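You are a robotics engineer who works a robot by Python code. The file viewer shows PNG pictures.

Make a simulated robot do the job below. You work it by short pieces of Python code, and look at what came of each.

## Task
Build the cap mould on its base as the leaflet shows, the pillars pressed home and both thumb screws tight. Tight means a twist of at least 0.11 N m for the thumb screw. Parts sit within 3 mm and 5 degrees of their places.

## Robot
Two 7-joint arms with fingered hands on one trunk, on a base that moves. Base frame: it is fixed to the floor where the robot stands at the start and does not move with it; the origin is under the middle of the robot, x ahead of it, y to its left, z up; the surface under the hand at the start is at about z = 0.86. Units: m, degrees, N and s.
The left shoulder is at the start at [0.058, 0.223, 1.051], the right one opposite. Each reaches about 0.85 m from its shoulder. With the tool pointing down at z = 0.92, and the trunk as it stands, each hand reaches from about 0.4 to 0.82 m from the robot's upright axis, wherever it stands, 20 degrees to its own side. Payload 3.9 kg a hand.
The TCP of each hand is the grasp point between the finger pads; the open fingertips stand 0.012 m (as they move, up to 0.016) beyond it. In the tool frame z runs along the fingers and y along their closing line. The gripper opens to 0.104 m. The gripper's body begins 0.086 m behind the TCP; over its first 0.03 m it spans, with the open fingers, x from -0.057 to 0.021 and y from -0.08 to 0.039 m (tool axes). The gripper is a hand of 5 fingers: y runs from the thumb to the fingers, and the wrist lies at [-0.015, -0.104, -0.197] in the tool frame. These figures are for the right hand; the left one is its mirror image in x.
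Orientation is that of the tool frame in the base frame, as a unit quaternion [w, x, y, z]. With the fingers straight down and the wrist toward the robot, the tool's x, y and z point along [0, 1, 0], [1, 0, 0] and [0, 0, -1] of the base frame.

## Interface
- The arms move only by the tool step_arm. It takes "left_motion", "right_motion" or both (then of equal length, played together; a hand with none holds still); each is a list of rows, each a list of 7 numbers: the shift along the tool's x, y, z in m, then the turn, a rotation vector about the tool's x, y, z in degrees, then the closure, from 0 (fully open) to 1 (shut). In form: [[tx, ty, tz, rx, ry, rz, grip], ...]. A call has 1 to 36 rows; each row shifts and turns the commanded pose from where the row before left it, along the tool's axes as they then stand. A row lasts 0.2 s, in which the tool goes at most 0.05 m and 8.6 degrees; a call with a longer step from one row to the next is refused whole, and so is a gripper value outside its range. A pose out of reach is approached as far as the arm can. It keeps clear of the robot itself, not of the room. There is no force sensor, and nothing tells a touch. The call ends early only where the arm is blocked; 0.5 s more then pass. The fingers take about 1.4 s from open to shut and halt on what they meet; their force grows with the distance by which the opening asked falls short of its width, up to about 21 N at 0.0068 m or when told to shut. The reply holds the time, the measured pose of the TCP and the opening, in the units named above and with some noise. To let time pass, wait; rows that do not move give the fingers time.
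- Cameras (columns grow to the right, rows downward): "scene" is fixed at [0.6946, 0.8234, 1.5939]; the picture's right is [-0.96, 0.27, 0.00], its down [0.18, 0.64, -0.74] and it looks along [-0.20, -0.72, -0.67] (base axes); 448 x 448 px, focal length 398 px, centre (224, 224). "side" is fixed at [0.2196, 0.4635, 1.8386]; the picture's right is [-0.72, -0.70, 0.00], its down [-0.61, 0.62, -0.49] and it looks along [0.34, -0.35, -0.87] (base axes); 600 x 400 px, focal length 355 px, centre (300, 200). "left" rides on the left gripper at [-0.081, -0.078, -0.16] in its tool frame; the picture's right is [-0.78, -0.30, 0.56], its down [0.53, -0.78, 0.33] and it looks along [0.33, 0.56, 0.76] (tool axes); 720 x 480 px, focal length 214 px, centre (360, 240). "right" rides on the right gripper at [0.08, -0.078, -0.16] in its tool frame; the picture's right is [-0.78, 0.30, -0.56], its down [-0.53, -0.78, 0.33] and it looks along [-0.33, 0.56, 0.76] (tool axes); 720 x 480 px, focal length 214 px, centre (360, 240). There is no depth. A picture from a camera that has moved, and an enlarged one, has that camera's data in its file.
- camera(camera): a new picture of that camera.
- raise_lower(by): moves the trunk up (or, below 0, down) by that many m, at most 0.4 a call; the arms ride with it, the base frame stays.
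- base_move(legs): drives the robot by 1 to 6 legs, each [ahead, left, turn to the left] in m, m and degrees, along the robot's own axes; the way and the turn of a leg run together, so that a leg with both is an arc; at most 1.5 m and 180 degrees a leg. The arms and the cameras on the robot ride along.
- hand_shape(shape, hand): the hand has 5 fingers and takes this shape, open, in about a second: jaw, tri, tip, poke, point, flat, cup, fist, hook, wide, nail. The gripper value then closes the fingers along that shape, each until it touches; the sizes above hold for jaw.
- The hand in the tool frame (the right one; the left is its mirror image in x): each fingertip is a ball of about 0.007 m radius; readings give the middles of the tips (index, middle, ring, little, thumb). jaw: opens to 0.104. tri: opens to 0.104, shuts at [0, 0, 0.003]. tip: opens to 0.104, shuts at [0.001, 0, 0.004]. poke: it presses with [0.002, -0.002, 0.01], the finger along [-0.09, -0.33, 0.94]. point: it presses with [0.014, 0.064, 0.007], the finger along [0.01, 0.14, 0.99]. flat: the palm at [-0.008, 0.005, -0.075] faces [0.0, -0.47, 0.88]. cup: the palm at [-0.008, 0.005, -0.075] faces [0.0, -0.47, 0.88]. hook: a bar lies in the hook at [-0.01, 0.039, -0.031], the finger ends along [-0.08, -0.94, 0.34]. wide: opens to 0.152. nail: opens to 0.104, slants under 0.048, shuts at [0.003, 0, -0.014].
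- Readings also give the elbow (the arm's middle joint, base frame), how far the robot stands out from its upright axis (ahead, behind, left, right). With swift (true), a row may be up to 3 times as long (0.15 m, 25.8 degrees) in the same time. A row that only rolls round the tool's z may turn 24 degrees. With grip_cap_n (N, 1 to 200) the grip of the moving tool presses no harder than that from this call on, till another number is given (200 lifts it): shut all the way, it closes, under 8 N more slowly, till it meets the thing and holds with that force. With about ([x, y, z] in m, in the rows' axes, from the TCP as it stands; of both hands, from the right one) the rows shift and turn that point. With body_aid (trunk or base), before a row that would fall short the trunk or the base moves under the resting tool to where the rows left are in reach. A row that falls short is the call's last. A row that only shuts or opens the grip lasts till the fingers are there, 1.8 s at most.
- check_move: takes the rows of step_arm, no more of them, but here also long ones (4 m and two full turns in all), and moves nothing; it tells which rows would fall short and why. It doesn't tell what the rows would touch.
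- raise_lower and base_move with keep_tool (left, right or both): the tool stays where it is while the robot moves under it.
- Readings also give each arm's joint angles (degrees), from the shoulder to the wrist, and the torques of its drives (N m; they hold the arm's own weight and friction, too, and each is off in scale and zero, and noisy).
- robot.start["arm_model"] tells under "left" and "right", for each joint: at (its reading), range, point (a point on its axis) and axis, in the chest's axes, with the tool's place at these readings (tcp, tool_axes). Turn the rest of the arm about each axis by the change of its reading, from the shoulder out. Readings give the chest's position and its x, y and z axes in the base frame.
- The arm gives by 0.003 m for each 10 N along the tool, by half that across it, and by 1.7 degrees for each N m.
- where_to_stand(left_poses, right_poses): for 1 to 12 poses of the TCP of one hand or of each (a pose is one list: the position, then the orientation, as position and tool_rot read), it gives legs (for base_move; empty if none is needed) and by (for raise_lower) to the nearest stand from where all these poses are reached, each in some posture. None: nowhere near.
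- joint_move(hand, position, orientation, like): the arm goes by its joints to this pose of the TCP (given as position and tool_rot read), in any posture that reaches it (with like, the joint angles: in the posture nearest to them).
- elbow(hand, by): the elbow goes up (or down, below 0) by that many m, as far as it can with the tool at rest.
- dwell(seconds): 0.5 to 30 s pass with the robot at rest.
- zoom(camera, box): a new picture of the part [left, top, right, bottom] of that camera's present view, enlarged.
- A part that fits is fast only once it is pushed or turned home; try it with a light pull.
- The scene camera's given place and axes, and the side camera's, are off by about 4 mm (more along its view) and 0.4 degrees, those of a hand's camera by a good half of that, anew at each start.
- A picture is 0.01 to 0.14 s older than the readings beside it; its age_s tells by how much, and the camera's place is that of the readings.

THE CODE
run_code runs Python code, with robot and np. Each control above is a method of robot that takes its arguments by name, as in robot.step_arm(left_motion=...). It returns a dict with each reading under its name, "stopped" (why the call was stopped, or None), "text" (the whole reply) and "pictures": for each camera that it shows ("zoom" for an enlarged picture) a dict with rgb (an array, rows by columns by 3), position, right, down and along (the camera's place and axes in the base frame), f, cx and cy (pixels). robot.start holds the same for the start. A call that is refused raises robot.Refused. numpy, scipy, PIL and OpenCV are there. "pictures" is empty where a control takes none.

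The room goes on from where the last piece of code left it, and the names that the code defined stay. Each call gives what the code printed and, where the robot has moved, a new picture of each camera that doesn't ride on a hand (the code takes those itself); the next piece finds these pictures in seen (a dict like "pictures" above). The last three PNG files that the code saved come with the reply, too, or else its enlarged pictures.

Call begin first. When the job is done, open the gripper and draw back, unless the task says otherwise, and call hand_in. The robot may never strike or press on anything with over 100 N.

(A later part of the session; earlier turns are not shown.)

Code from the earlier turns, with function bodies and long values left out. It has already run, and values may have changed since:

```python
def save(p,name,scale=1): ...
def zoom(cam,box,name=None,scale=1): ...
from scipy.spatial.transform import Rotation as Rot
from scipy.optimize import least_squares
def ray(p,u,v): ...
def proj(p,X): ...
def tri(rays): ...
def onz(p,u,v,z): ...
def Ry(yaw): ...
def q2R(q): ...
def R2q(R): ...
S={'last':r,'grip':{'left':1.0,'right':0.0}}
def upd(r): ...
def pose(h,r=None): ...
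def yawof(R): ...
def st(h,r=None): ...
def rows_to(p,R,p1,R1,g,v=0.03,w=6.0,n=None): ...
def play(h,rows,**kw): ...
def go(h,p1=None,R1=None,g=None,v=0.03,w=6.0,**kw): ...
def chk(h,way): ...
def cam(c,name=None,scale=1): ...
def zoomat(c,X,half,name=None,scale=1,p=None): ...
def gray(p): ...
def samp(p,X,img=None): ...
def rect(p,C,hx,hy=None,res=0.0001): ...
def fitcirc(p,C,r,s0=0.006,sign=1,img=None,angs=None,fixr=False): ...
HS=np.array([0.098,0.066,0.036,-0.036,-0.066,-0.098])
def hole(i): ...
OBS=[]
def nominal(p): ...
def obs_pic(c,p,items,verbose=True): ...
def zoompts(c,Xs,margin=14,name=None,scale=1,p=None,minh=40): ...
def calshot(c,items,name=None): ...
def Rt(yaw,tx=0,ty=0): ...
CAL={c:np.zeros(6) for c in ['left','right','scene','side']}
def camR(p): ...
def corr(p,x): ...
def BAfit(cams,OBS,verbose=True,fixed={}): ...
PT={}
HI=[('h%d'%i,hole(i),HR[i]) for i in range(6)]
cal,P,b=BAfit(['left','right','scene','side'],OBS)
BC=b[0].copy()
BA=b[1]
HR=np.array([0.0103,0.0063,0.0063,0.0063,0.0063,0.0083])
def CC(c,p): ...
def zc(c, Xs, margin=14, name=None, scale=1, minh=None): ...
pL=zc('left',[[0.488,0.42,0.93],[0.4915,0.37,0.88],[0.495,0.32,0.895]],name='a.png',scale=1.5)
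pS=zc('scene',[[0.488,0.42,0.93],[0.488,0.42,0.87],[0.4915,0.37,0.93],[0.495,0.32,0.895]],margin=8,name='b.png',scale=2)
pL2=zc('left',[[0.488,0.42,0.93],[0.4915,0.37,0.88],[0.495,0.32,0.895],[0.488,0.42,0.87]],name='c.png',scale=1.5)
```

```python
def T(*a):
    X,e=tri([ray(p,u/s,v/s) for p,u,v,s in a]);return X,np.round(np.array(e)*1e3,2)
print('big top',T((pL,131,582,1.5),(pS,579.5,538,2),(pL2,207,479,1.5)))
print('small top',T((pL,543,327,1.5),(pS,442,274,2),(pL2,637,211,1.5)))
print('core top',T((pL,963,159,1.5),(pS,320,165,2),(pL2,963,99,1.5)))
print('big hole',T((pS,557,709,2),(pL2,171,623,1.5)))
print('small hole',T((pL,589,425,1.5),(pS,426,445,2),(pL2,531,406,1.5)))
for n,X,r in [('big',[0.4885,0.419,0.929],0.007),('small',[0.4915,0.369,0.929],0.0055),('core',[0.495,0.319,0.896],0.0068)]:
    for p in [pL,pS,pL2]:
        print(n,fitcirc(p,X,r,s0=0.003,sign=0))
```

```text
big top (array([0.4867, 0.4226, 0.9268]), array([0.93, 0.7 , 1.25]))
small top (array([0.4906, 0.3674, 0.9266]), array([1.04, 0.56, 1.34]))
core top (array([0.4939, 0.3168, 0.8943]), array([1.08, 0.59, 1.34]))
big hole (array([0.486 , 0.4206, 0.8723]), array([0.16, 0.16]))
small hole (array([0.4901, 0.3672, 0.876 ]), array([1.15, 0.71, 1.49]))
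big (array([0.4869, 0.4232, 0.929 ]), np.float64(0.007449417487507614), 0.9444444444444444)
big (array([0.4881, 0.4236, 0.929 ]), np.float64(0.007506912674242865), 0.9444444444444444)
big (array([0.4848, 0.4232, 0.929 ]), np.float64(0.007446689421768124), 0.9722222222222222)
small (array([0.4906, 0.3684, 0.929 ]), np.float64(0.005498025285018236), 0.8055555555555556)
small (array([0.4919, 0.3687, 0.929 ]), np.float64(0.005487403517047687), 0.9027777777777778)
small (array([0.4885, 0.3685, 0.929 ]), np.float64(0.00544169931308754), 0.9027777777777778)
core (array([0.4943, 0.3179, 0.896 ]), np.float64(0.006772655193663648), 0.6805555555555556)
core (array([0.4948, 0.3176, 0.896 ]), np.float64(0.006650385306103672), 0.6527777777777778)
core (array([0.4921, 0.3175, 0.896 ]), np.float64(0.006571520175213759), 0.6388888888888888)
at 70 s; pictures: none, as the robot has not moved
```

```python
def fine(h,p1,R1=None,tol=0.0003,atol=0.25,n=3,**kw):
    if np.isscalar(R1):R1=Ry(R1)
    for i in range(n):
        p,R=pose(h)
        Rg=R if R1 is None else R1
        if np.linalg.norm(p-p1)<tol and np.degrees(Rot.from_matrix(R.T@Rg).magnitude())<atol:break
        go(h,p1,Rg,**kw)
def tips(h):
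    p,R=pose(h);return p+np.array(S['last'][h+'_fingertips'])@R.T
go('left',[0.4868,0.4232,1.0],-35,g=0.55)
go('left',[0.4868,0.4232,0.945],-35);st('left')
fine('left',np.array([0.4868,0.4232,0.945]),-35);st('left')
z=zc('left',[[0.4868,0.4232,0.928],[0.4868,0.4232,0.88]],margin=30,name='a.png',scale=1.5)
print(fitcirc(z,[0.4868,0.4232,0.928],0.0075,s0=0.003,sign=0))
print(tips('left'))
zs=zc('scene',[[0.4868,0.4232,0.96],[0.4868,0.4232,0.88]],margin=15,name='b.png',scale=2)
```

```text
left p [0.4872 0.4239 0.9444] yaw -35.1 z [-0.003 -0.006 -1.   ] gap 0.0465 q [82.6, 80.7, -55.2, 95.1, 102.6, -73.8, -21.2] t 72.7
left p [0.4872 0.4227 0.9452] yaw -34.8 z [-0.001  0.002 -1.   ] gap 0.0465 q [82.7, 80.8, -55.2, 95.7, 101.9, -73.8, -20.4] t 73.9
(array([0.4888, 0.4233, 0.928 ]), np.float64(0.007442650262592474), 0.9583333333333334)
[[0.5078 0.3984 0.9415]
 [0.517  0.4132 0.9413]
 [0.4964 0.4466 0.9997]
 [0.5016 0.4568 1.0071]
 [0.4621 0.4404 0.9427]]
at 74 s; pictures: scene, side, a.png, b.png
```

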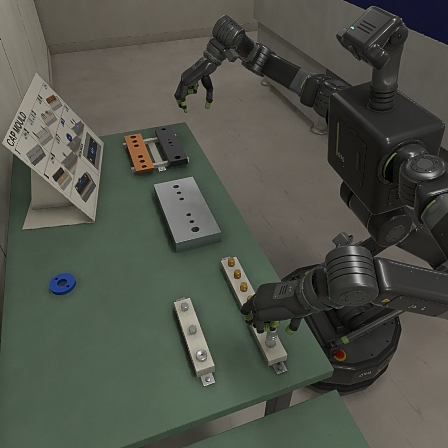

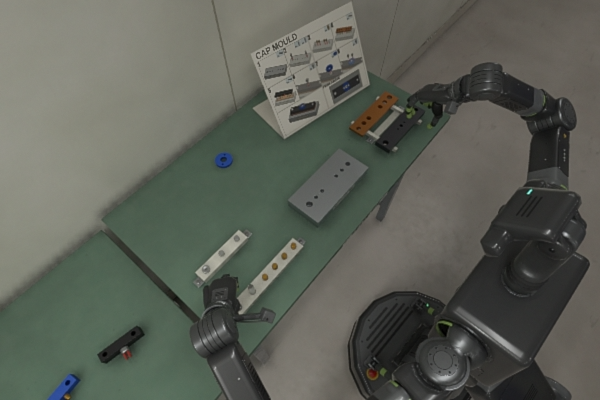

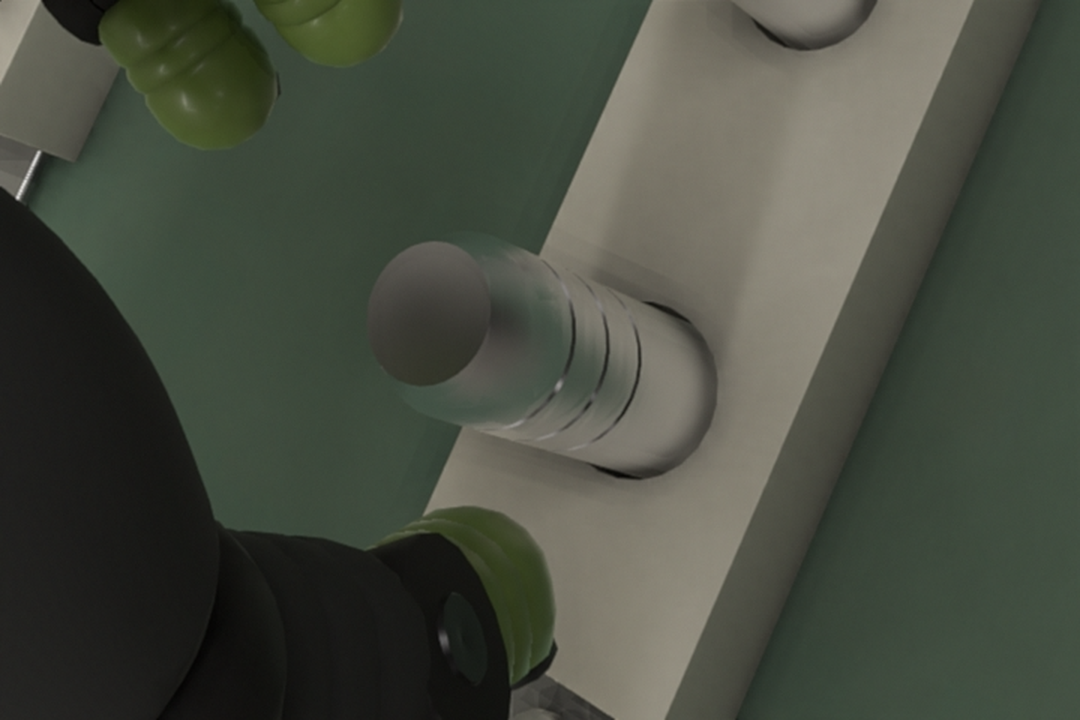

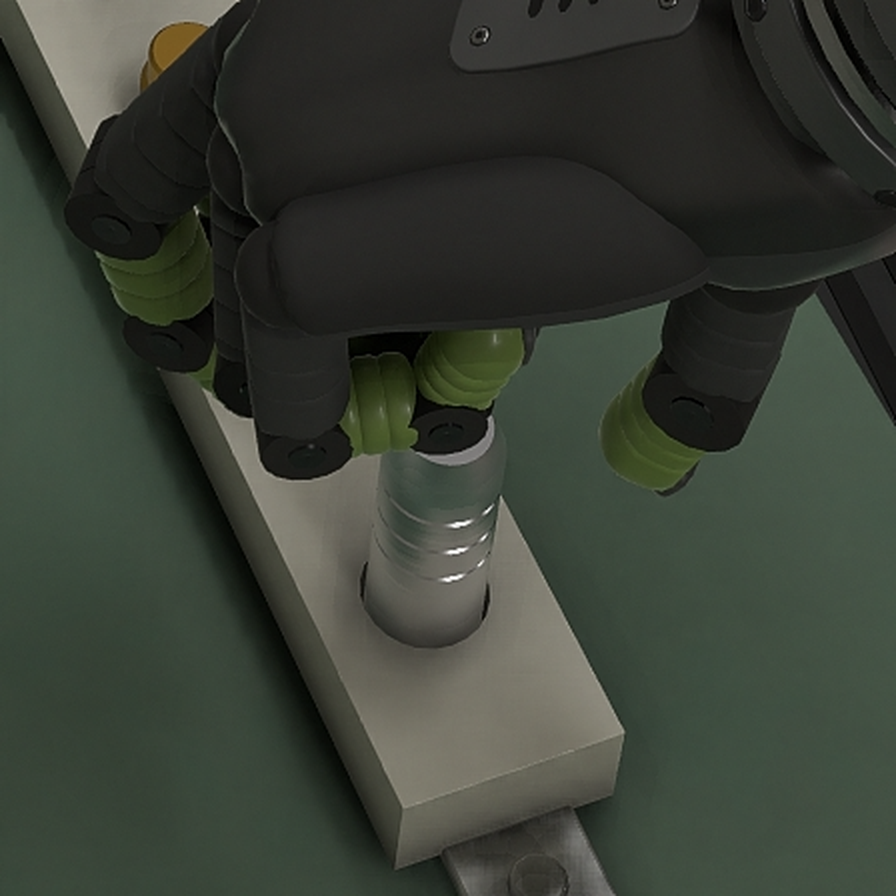

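```python
tg=np.array([0.4888,0.4233,0.913])
go('left',tg,-35,v=0.01);fine('left',tg,-35);st('left')
play('left',[[0,0,0,0,0,0,0.73]]);st('left');print(S['last']['left_fingertips'])
z=zc('left',[[0.4868,0.4232,0.928],[0.4868,0.4232,0.88]],margin=30,name='a.png',scale=1.5)
print(fitcirc(z,[0.4868,0.4232,0.9275],0.0075,s0=0.003,sign=0))
play('left',[[0,0,0,0,0,0,1.0]],grip_cap_n=15);upd(robot.dwell(seconds=0.5));st('left');print(S['last']['left_fingertips'])
z=zc('left',[[0.4868,0.4232,0.928],[0.4868,0.4232,0.88]],margin=30,name='b.png',scale=1.5)
print(fitcirc(z,[0.4868,0.4232,0.9275],0.0075,s0=0.003,sign=0))
zs=zc('scene',[[0.4868,0.4232,0.94],[0.4868,0.4232,0.88]],margin=15,name='c.png',scale=2)
```

```text
left p [0.4894 0.424  0.9138] yaw -35.1 z [-0.004 -0.002 -1.   ] gap 0.0465 q [78.6, 81.5, -56.6, 96.0, 102.2, -68.9, -22.6] t 76.4
left p [0.4893 0.4239 0.9139] yaw -35.1 z [-0.004 -0.002 -1.   ] gap 0.0274 q [78.6, 81.5, -56.6, 96.0, 102.2, -68.9, -22.6] t 77.7
[[-0.0075, 0.0204, 0.004], [0.0089, 0.0197, 0.0041], [0.0251, -0.0069, -0.056], [0.0363, -0.0078, -0.0619], [0.0003, -0.0191, 0.0014]]
(array([0.489 , 0.423 , 0.9275]), np.float64(0.007520660532170117), 0.9166666666666666)
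left p [0.489  0.4242 0.9137] yaw -35.1 z [-0.005 -0.003 -1.   ] gap 0.0123 q [78.6, 81.5, -56.7, 96.0, 102.1, -68.9, -22.6] t 79.5
[[-0.0095, 0.0145, 0.0035], [0.0087, 0.0104, 0.0027], [0.0253, -0.007, -0.0614], [0.0357, -0.0069, -0.0667], [-0.0006, -0.0131, 0.0029]]
(array([0.4837, 0.4246, 0.9275]), np.float64(0.007268085139602767), 0.4861111111111111)
at 79 s; pictures: scene, side, a.png, b.png, c.png
```

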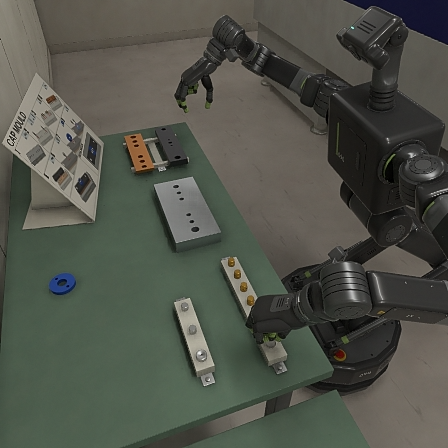

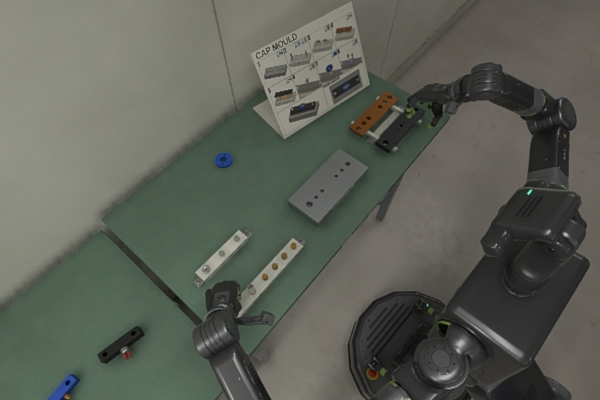

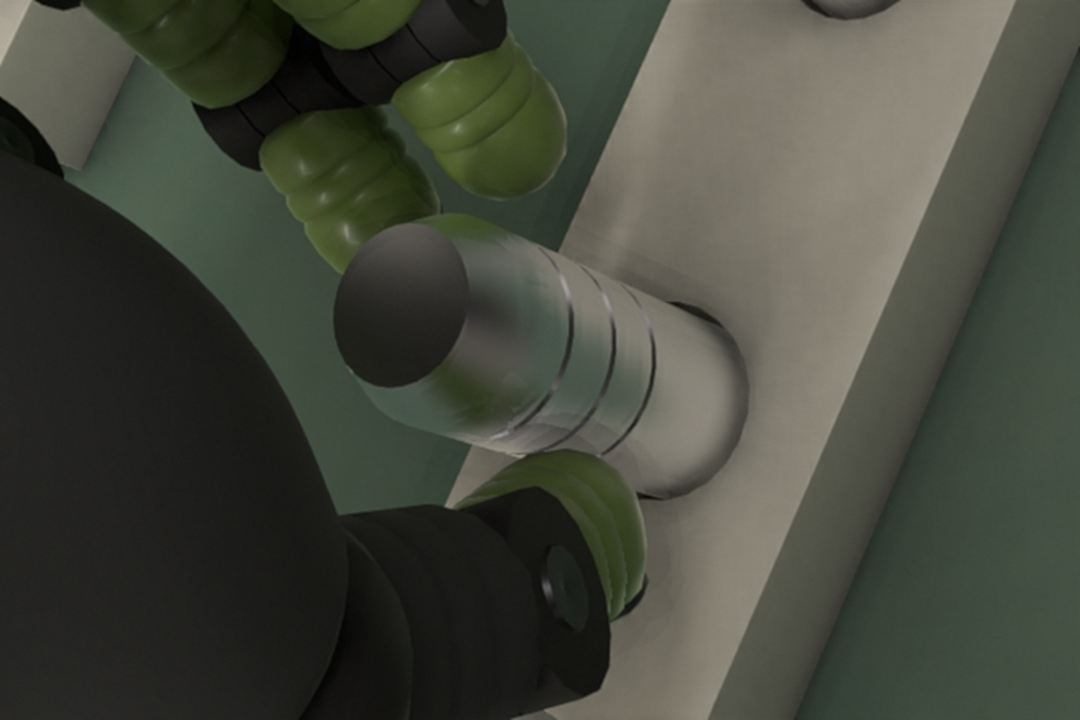

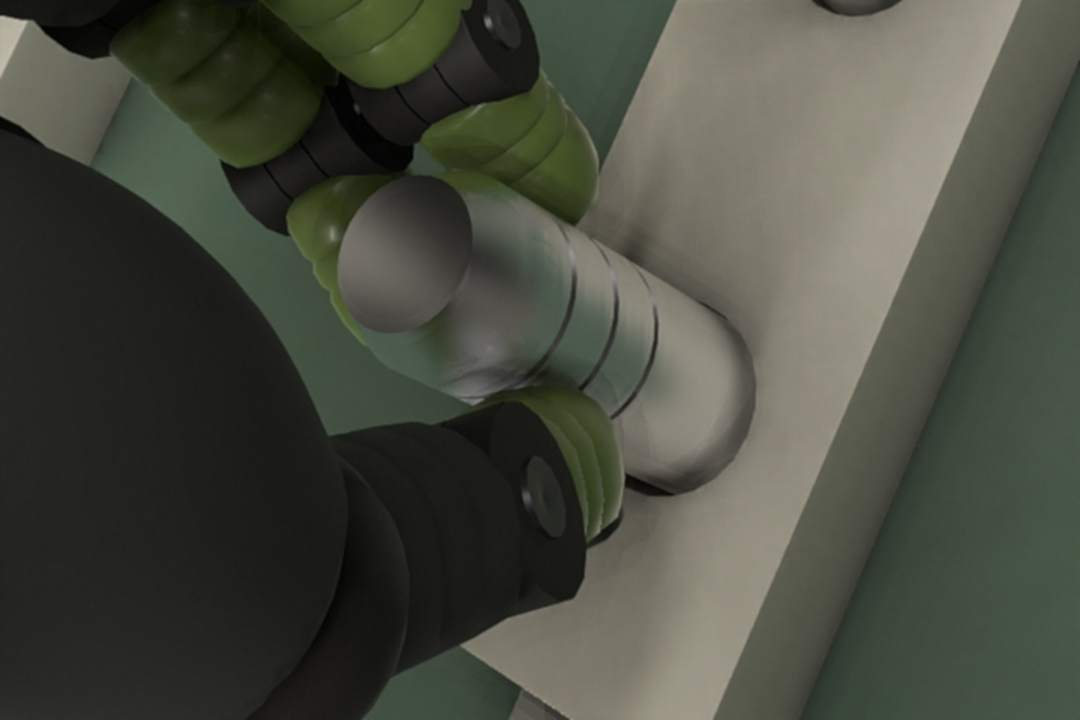

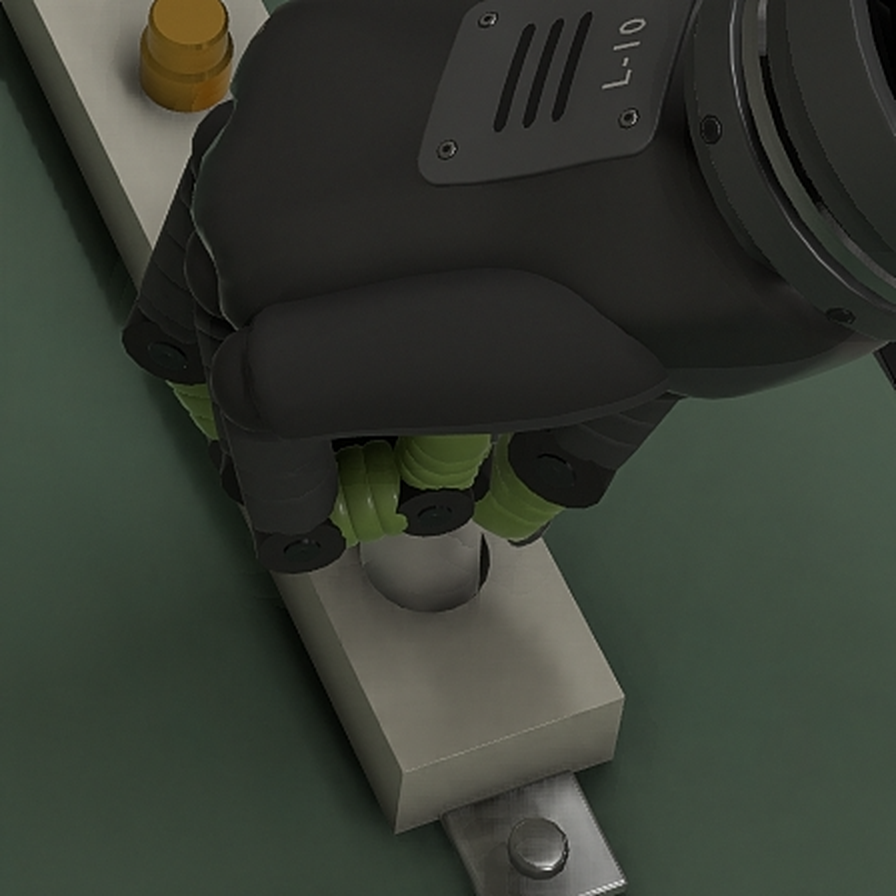

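```python
print(onz(z,405/1.5,254/1.5,0.9275))
print(fitcirc(z,onz(z,405/1.5,254/1.5,0.9275),0.0075,s0=0.001,sign=0))
p,R=pose('left');tq0=np.array(S['last']['left_joint torques'])
go('left',p+[0,0,0.012],v=0.003);st('left');print(S['last']['left_fingertips'])
go('left',p+[0,0,0.04],v=0.005);st('left');print(S['last']['left_fingertips'])
z=zc('left',[[0.4868,0.4232,0.968],[0.4868,0.4232,0.89]],margin=25,name='a.png',scale=1.5)
zs=zc('scene',[[0.4868,0.4232,0.96],[0.4868,0.4232,0.88]],margin=10,name='b.png',scale=2)
```

```text
[0.4916 0.4195 0.9275]
(array([0.4917, 0.4195, 0.9275]), np.float64(0.0074980448956887364), 0.7222222222222222)
left p [0.4876 0.4222 0.9252] yaw -35.1 z [-0.002 -0.001 -1.   ] gap 0.0112 q [79.8, 81.1, -55.7, 95.7, 102.1, -70.9, -22.1] t 80.8
[[-0.0095, 0.0145, 0.0035], [0.0073, 0.0116, 0.0029], [0.0256, -0.0051, -0.0649], [0.0374, -0.0058, -0.0715], [0.0004, -0.012, 0.003]]
left p [0.4916 0.4249 0.9529] yaw -35.1 z [-0.004 -0.002 -1.   ] gap 0.0118 q [83.0, 79.1, -53.5, 93.4, 101.6, -76.3, -21.2] t 82.4
[[-0.0095, 0.0145, 0.0035], [0.0073, 0.0116, 0.0029], [0.0256, -0.0051, -0.0649], [0.0374, -0.0058, -0.0715], [0.0004, -0.012, 0.003]]
at 82 s; pictures: scene, side, a.png, b.png
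```

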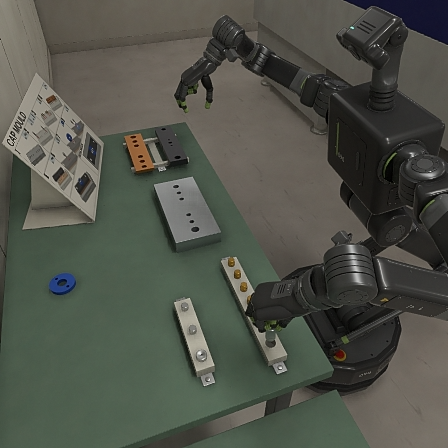

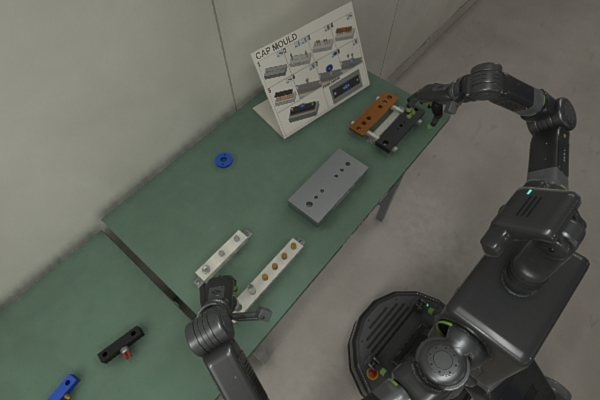

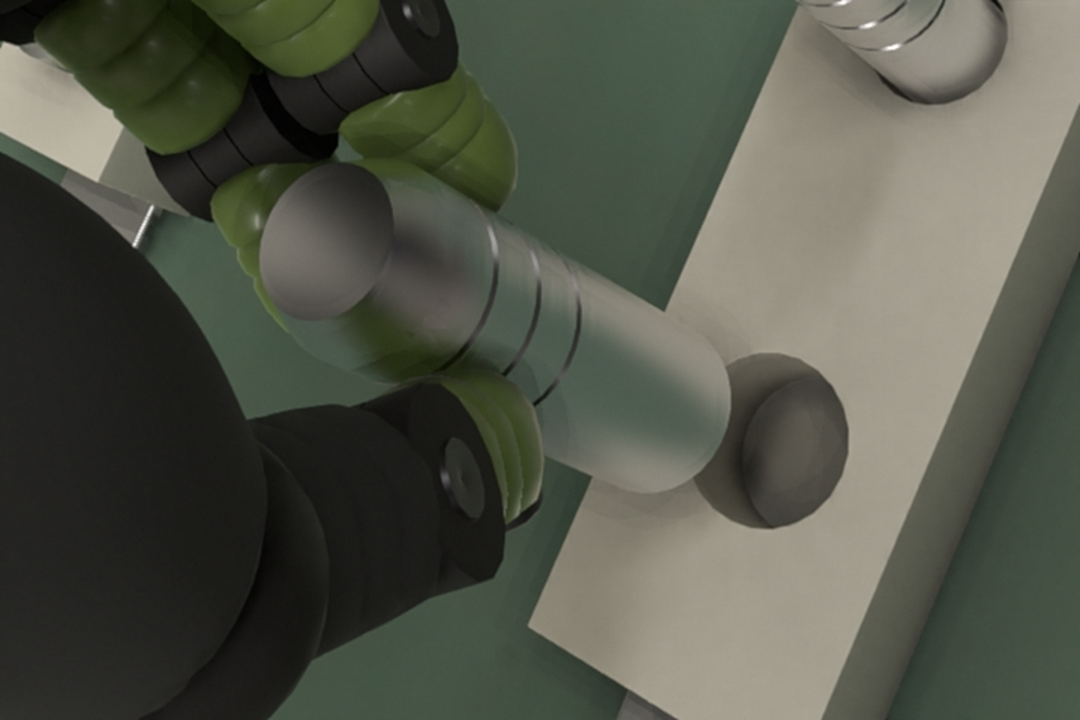

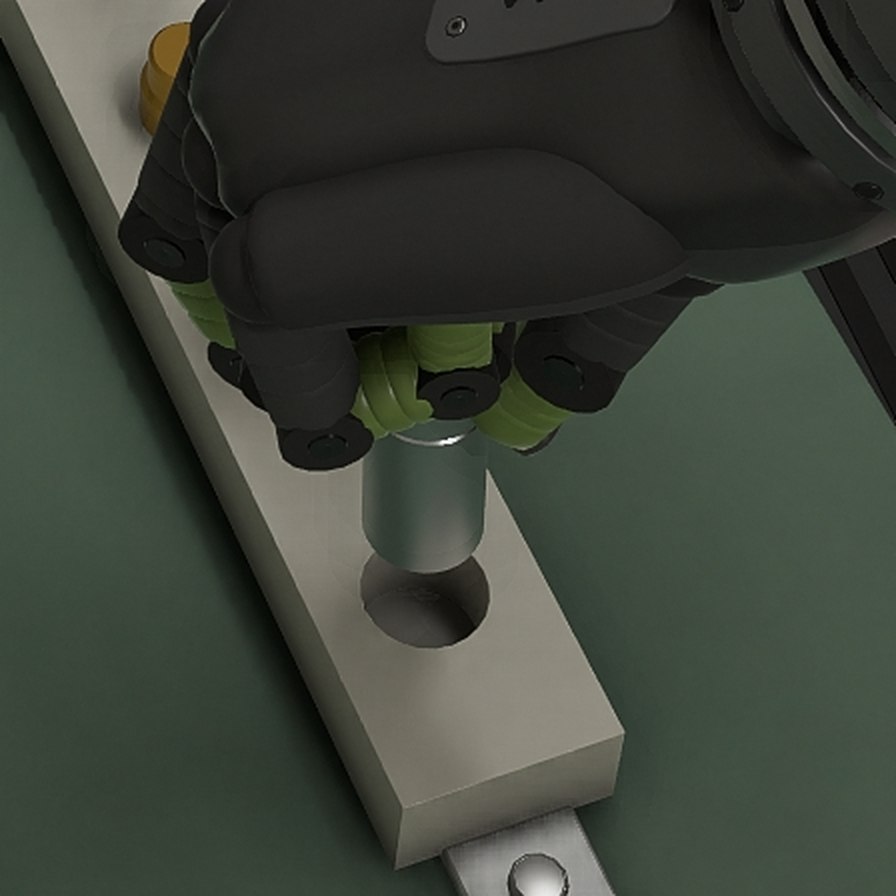

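```python
def rel(h,d,g=None,n=None,rot=None,**kw):
    p,R=pose(h);d=np.array(d,float)
    R1=R if rot is None else Rot.from_rotvec(np.radians(rot)).as_matrix()@R
    return play(h,rows_to(p,R,p+d,R1,S['grip'][h] if g is None else g,0.01,3,n),**kw)
go('left',[0.4916,0.4249,1.02],-35)
h0=hole(0)
go('left',[h0[0],h0[1],1.02],-35);st('left')
def trial(h,d,**kw):
    p,R=pose(h);rel(h,d,**kw);p2,R2=pose(h)
    print(np.array(d)*1e3,'->',((p2-p)*1e3).round(1),'rot',np.degrees(Rot.from_matrix(R2@R.T).as_rotvec()).round(2),'chest',S['last']['chest position'],S['last'][h+'_joint angles'])
for d in [[0,0,0]]*2+[[0,0,-0.004]]*5+[[0.001,0,0]]*3+[[-0.001,0,0]]*3+[[0,0.001,0]]*3+[[0,-0.001,0]]*3+[[0,0,-0.004]]*3+[[0,0,0]]:
    trial('left',d)
```

```text
left p [0.5632 0.0706 1.018 ] yaw -35.0 z [ 0.004  0.    -1.   ] gap 0.0 q [101.5, 30.8, -63.7, 93.1, 76.8, -83.9, 25.3] t 87.4
[0. 0. 0.] -> [ 0.1  0.  -0.2] rot [0. 0. 0.] chest [0.0192, -0.0019, 1.0623] [101.5, 30.8, -63.7, 93.1, 76.8, -83.9, 25.3]
[0. 0. 0.] -> [0.  0.  0.1] rot [0. 0. 0.] chest [0.0192, -0.0019, 1.0623] [101.5, 30.8, -63.7, 93.1, 76.8, -83.9, 25.3]
[ 0.  0. -4.] -> [-0.6 -0.6 -3.5] rot [0. 0. 0.] chest [0.0193, -0.0019, 1.0623] [101.0, 31.0, -63.8, 93.4, 76.5, -83.5, 25.3]
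[ 0.  0. -4.] -> [ 0.5  0.9 -4.8] rot [0. 0. 0.] chest [0.0192, -0.0019, 1.0623] [100.6, 31.1, -63.9, 93.6, 76.2, -83.2, 25.4]
[ 0.  0. -4.] -> [-0.8  0.1 -3.2] rot [0. 0. 0.] chest [0.0193, -0.0019, 1.0623] [100.1, 31.3, -64.0, 94.1, 75.8, -82.9, 25.6]
[ 0.  0. -4.] -> [ 1.4 -1.5 -3. ] rot [0. 0. 0.] chest [0.0192, -0.0019, 1.0623] [99.7, 31.3, -64.2, 94.4, 75.5, -82.6, 25.7]
[ 0.  0. -4.] -> [-1.3  1.  -5.8] rot [0. 0. 0.] chest [0.0193, -0.0019, 1.0623] [99.2, 31.5, -64.3, 94.8, 75.2, -82.3, 25.8]
[1. 0. 0.] -> [ 1.2 -0.7  1.4] rot [0. 0. 0.] chest [0.0192, -0.0019, 1.0623] [99.2, 31.4, -64.3, 94.4, 75.2, -82.2, 25.6]
[1. 0. 0.] -> [0. 0. 0.] rot [0. 0. 0.] chest [0.0192, -0.0019, 1.0623] [99.2, 31.4, -64.3, 94.4, 75.2, -82.2, 25.6]
[1. 0. 0.] -> [ 1.8  0.7 -0.2] rot [0. 0. 0.] chest [0.0192, -0.0019, 1.0623] [99.2, 31.3, -64.3, 94.0, 75.2, -82.1, 25.3]
[-1.  0.  0.] -> [-0.5 -0.4 -0.3] rot [0. 0. 0.] chest [0.0192, -0.0019, 1.0623] [99.3, 31.3, -64.3, 94.1, 75.2, -82.2, 25.4]
[-1.  0.  0.] -> [-2.4  0.2  0.8] rot [0. 0. 0.] chest [0.0192, -0.0019, 1.0623] [99.3, 31.4, -64.2, 94.5, 75.2, -82.3, 25.7]
[-1.  0.  0.] -> [ 0.2  0.3 -1.3] rot [0. 0. 0.] chest [0.0192, -0.0019, 1.0623] [99.2, 31.5, -64.2, 94.7, 75.2, -82.3, 25.7]
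[0. 1. 0.] -> [-1.   1.6  1.1] rot [0. 0. 0.] chest [0.0192, -0.0019, 1.0623] [99.2, 31.7, -64.2, 94.8, 75.2, -82.4, 25.8]
[0. 1. 0.] -> [0.  0.1 0. ] rot [0. 0. 0.] chest [0.0192, -0.0019, 1.0623] [99.2, 31.7, -64.2, 94.8, 75.2, -82.4, 25.8]
[0. 1. 0.] -> [0.9 1.3 0.2] rot [0. 0. 0.] chest [0.0192, -0.0019, 1.0623] [99.1, 32.0, -64.1, 94.9, 75.3, -82.3, 25.6]
[ 0. -1.  0.] -> [-1.3 -1.7 -0.6] rot [0. 0. 0.] chest [0.0192, -0.0019, 1.0623] [99.1, 31.9, -64.1, 94.9, 75.3, -82.3, 25.6]
[ 0. -1.  0.] -> [ 2.  -0.9 -0.1] rot [0. 0. 0.] chest [0.0192, -0.0019, 1.0623] [99.2, 31.6, -64.1, 94.7, 75.2, -82.4, 25.7]
[ 0. -1.  0.] -> [-0.5  0.2  0.5] rot [0. 0. 0.] chest [0.0192, -0.0019, 1.0623] [99.2, 31.5, -64.1, 94.7, 75.2, -82.4, 25.7]
[ 0.  0. -4.] -> [-0.4 -0.3 -3.3] rot [0. 0. 0.] chest [0.0192, -0.0019, 1.0623] [98.8, 31.5, -64.3, 94.8, 74.8, -82.1, 25.9]
[ 0.  0. -4.] -> [ 0.5  0.  -5.3] rot [0. 0. 0.] chest [0.0192, -0.0019, 1.0623] [98.3, 31.7, -64.4, 95.2, 74.5, -81.7, 25.9]
[ 0.  0. -4.] -> [ 0.2 -1.7 -3.6] rot [0. 0. 0.] chest [0.0192, -0.0019, 1.0623] [97.9, 31.8, -64.5, 95.4, 74.1, -81.4, 26.0]
[0. 0. 0.] -> [-0.1 -0.1  0. ] rot [0. 0. 0.] chest [0.0192, -0.0019, 1.0623] [97.9, 31.8, -64.5, 95.4, 74.1, -81.4, 26.1]
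at 99 s; pictures: scene, side
```

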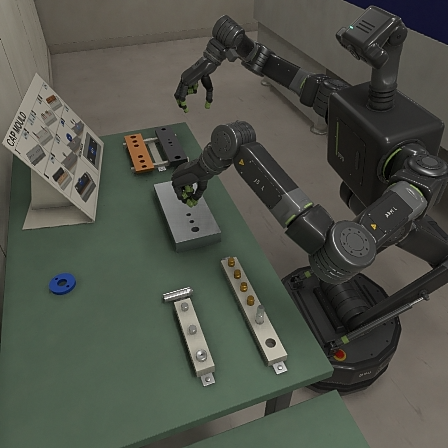

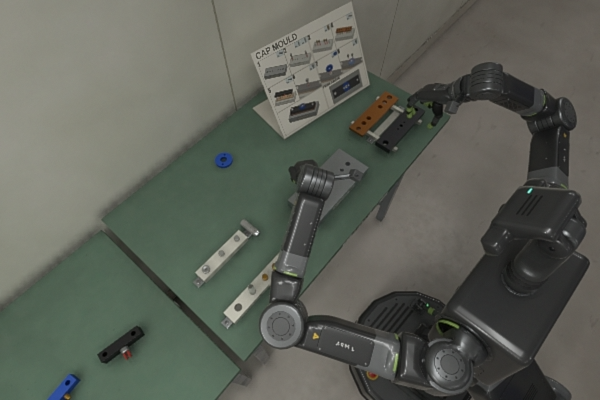

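```python
print(S['last']['text'])
go('left',[0.50,0.10,1.05],-35,g=0.5)
zs=zc('scene',[[0.64,0.27,0.87]],margin=30,name='a.png',scale=2)
zd=zc('side',[[0.64,0.27,0.87]],margin=30,name='b.png',scale=2)
```

```text
clock: 99.4
left_position: [0.5631, 0.0691, 0.9869]
left_tool_rot: [0.001, 0.887, 0.462, 0.002]
left_finger_gap: 0.0
left_shape: tri
left_fingertips: [[-0.0097, 0.0051, 0.0044], [0.0073, 0.0034, 0.0031], [0.0244, -0.0047, -0.0669], [0.0362, -0.0048, -0.0718], [-0.0012, -0.001, 0.0022]]
left_joint angles: [97.9, 31.8, -64.5, 95.4, 74.1, -81.4, 26.1]
left_joint torques: [16.96, -0.2, 6.87, 0.26, -0.28, 0.71, -0.04]
left_elbow: [0.3436, 0.3802, 1.0573]
right_position: [0.4687, -0.3021, 1.0482]
right_tool_rot: [-0.001, 0.708, 0.706, 0.001]
right_finger_gap: 0.0514
right_shape: tri
right_fingertips: [[0.0084, 0.033, 0.0042], [-0.0088, 0.0338, 0.0038], [-0.0253, -0.0069, -0.0549], [-0.0367, -0.0084, -0.0625], [0.0006, -0.0332, 0.0028]]
right_joint angles: [110.0, 66.9, -64.5, 114.9, 81.3, -95.0, 45.5]
right_joint torques: [10.74, -4.47, 6.64, -1.45, -0.51, 0.88, -0.29]
right_elbow: [0.1965, -0.5144, 1.0897]
left joints allow a turn about the tool's z of: [100.0, -150.0]
trunk travel left (down, up): [-0.18, 0.212]
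robot x, y, heading: [-0.0035, 0.0006, -0.0]
stands out: [0.617, 0.422, 0.456, 0.592]
chest position: [0.0192, -0.0019, 1.0623]
chest axes: [[0.9869, 0.0002, -0.1612], [0.0, 1.0, 0.001], [0.1612, -0.001, 0.9869]]
at 101 s; pictures: scene, side, a.png, b.png
```

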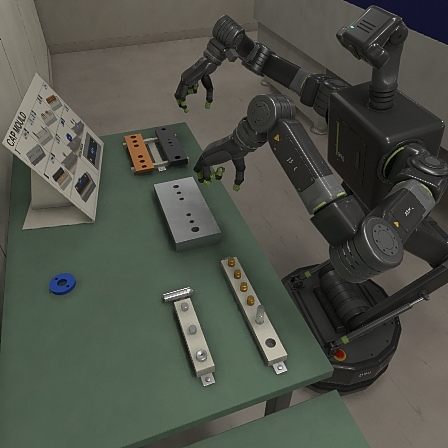

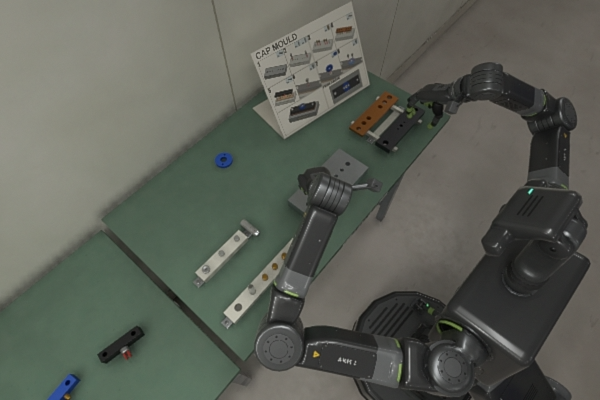

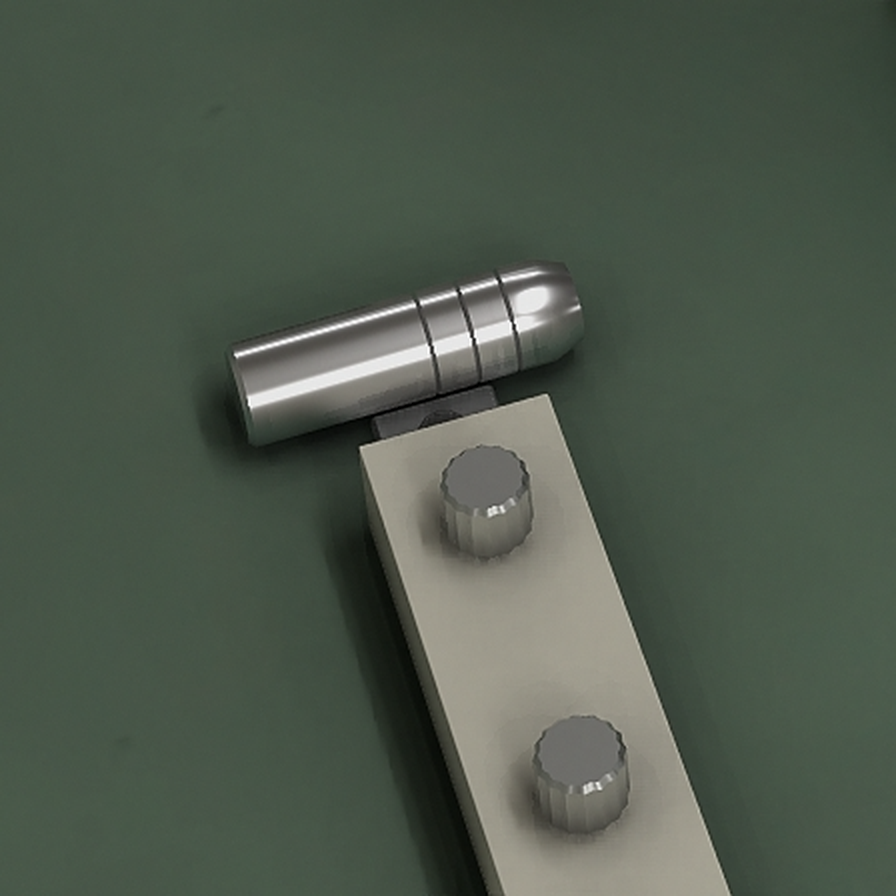

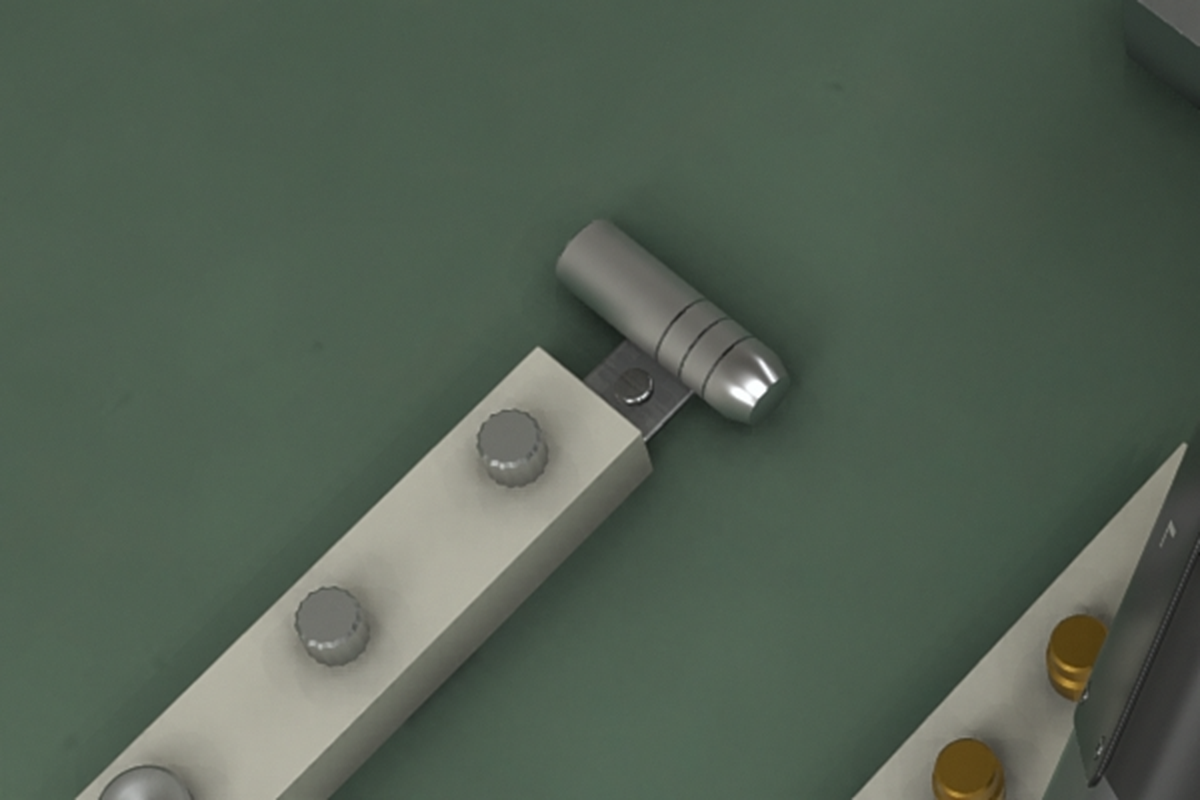

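```python
print('bottom',T((zs,240,394,2),(zd,578,243,2)))
print('top',T((zs,573,305,2),(zd,768,399,2)))
# the picture after the lift
pl=np.array([0.4916,0.4249,0.9529]);Rl=Ry(-35.1)
for zz in [0.962,0.964,0.966,0.968]:
    c,r_,q=fitcirc(z,onz(z,327/1.5,241/1.5,zz),0.0075,s0=0.001,sign=0);print(zz,r_,q,Rl.T@(c-pl))
```

```text
bottom (array([0.676 , 0.2466, 0.8715]), array([0.92, 0.92]))
top (array([0.6107, 0.2415, 0.8691]), array([0.62, 0.62]))
0.962 0.007723551881376099 0.6666666666666666 [ 0.0008  0.0073 -0.0091]
0.964 0.007691943552791209 0.6388888888888888 [-0.0002  0.006  -0.0111]
0.966 0.007572986929623745 0.6805555555555556 [-0.0013  0.0048 -0.0131]
0.968 0.0074841843751180075 0.6805555555555556 [-0.0023  0.0037 -0.0151]
at 101 s; pictures: none, as the robot has not moved
```

```python
def toolframe(h,X):
    p,R=pose(h);return R.T@(np.array(X)-p)
def seetop(h,X,r,name=None,s0=0.003,margin=30,extra=None):
    X=np.array(X,float)
    z=zc(h,[X,X-[0,0,0.03]] if extra is None else [X,extra],margin=margin,name=name,scale=1.5)
    c,rr,q=fitcirc(z,X,r,s0=s0,sign=0)
    print('top',c,'r %.2f q %.2f'%(rr*1e3,q),'tool',(toolframe(h,c)*1e3).round(1));return c,z
go('left',[0.4925,0.3683,1.02],-10,g=0.6)
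go('left',[0.4925,0.3683,0.94],-10,v=0.015);st('left')
c,z=seetop('left',[0.4925,0.3683,0.9275],0.0055,'a.png')
tg=np.array([c[0],c[1],0.911])
go('left',tg,-10,v=0.01);fine('left',tg,-10,tol=0.0006);st('left')
c,z=seetop('left',c,0.0055,'b.png')
```

```text
left p [0.4942 0.3664 0.9413] yaw -9.9 z [-0.005 -0.004 -1.   ] gap 0.0407 q [86.2, 77.9, -59.8, 111.0, 79.8, -73.3, 23.2] t 105.8
top [0.4942 0.3675 0.9275] r 5.51 q 0.93 tool [ 1.2 -0.1 13.8]
left p [0.4943 0.3681 0.9111] yaw -9.8 z [ 0.003 -0.    -1.   ] gap 0.0407 q [82.3, 79.3, -61.2, 112.5, 77.1, -68.2, 24.0] t 108.8
top [0.493  0.3688 0.9275] r 5.51 q 0.94 tool [  0.5  -1.3 -16.4]
at 109 s; pictures: scene, side, a.png, b.png
```

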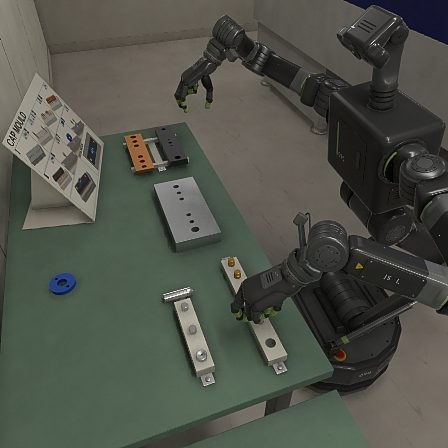

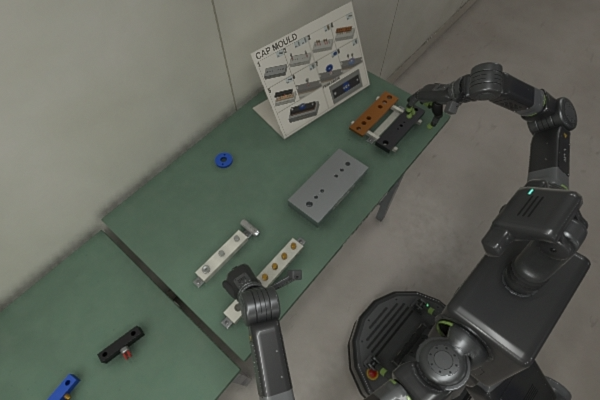

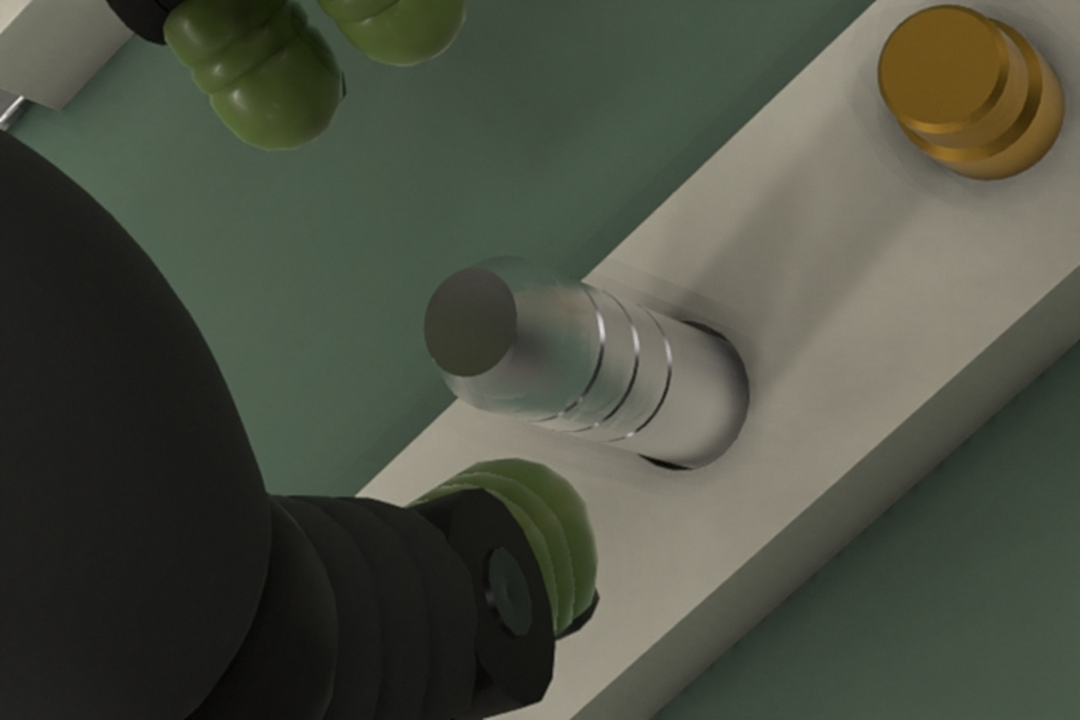

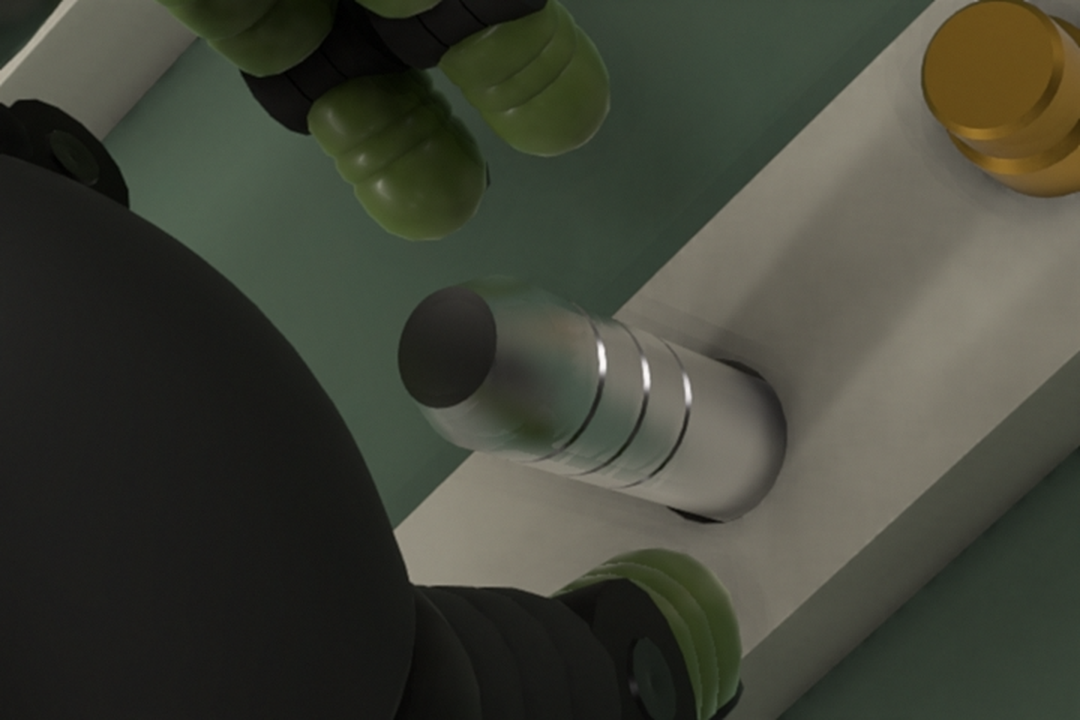

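```python
def trel(h,d,rot=(0,0,0),g=None,n=1,**kw):
    g=S['grip'][h] if g is None else g
    return play(h,[[d[0]/n,d[1]/n,d[2]/n,rot[0]/n,rot[1]/n,rot[2]/n,g]]*n,**kw)
def ft(h): print('gap',S['last'][h+'_finger_gap'],(np.array(S['last'][h+'_fingertips'])[[0,1,4]]*1e3).round(1).tolist(),'t',S['last']['clock'])
trel('left',[0.0003,-0.0024,0],g=0.76);ft('left')
c,z=seetop('left',c,0.0055)
trel('left',[0,0,0],g=1.0,grip_cap_n=5);ft('left')
upd(robot.dwell(seconds=1));ft('left')
c,z=seetop('left',c,0.0055,'a.png')
trel('left',[0,0,-0.006],n=3);ft('left')
c,z=seetop('left',c+[0,0,0.006],0.0055)
for i in range(2):
    upd(robot.dwell(seconds=5));ft('left')
    c,z=seetop('left',c,0.0055,'b.png')
```

```text
gap 0.0289 [[-9.2, 21.6, 3.4], [8.9, 21.5, 4.7], [0.5, -22.3, 3.3]] t 109.4
top [0.4927 0.3693 0.9275] r 5.50 q 0.94 tool [  2.    0.9 -16. ]
gap 0.008 [[-9.3, 9.9, 4.7], [7.6, 9.7, 3.9], [-0.4, -13.9, 2.8]] t 110.8
gap 0.0075 [[-9.3, 9.9, 4.7], [8.9, 8.9, 3.5], [-0.4, -13.9, 2.8]] t 111.8
top [0.4939 0.3692 0.9275] r 5.51 q 0.94 tool [  2.    2.1 -16.1]
gap 0.0074 [[-9.3, 9.9, 4.7], [8.9, 8.9, 3.5], [-0.4, -13.9, 2.8]] t 112.8
top [0.4932 0.3687 0.9335] r 5.50 q 0.97 tool [  0.8   2.3 -16.1]
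gap 0.0075 [[-10.0, 9.5, 4.2], [8.9, 8.9, 3.5], [-1.4, -13.7, 3.3]] t 117.8
top [0.4935 0.368  0.9335] r 5.46 q 0.94 tool [  0.2   2.7 -16.1]
gap 0.008 [[-9.6, 10.2, 4.7], [8.9, 8.9, 3.5], [0.0, -14.2, 2.9]] t 122.8
top [0.4936 0.3692 0.9335] r 5.44 q 0.92 tool [  1.4   2.6 -16.1]
at 123 s; pictures: scene, side, a.png, b.png
```

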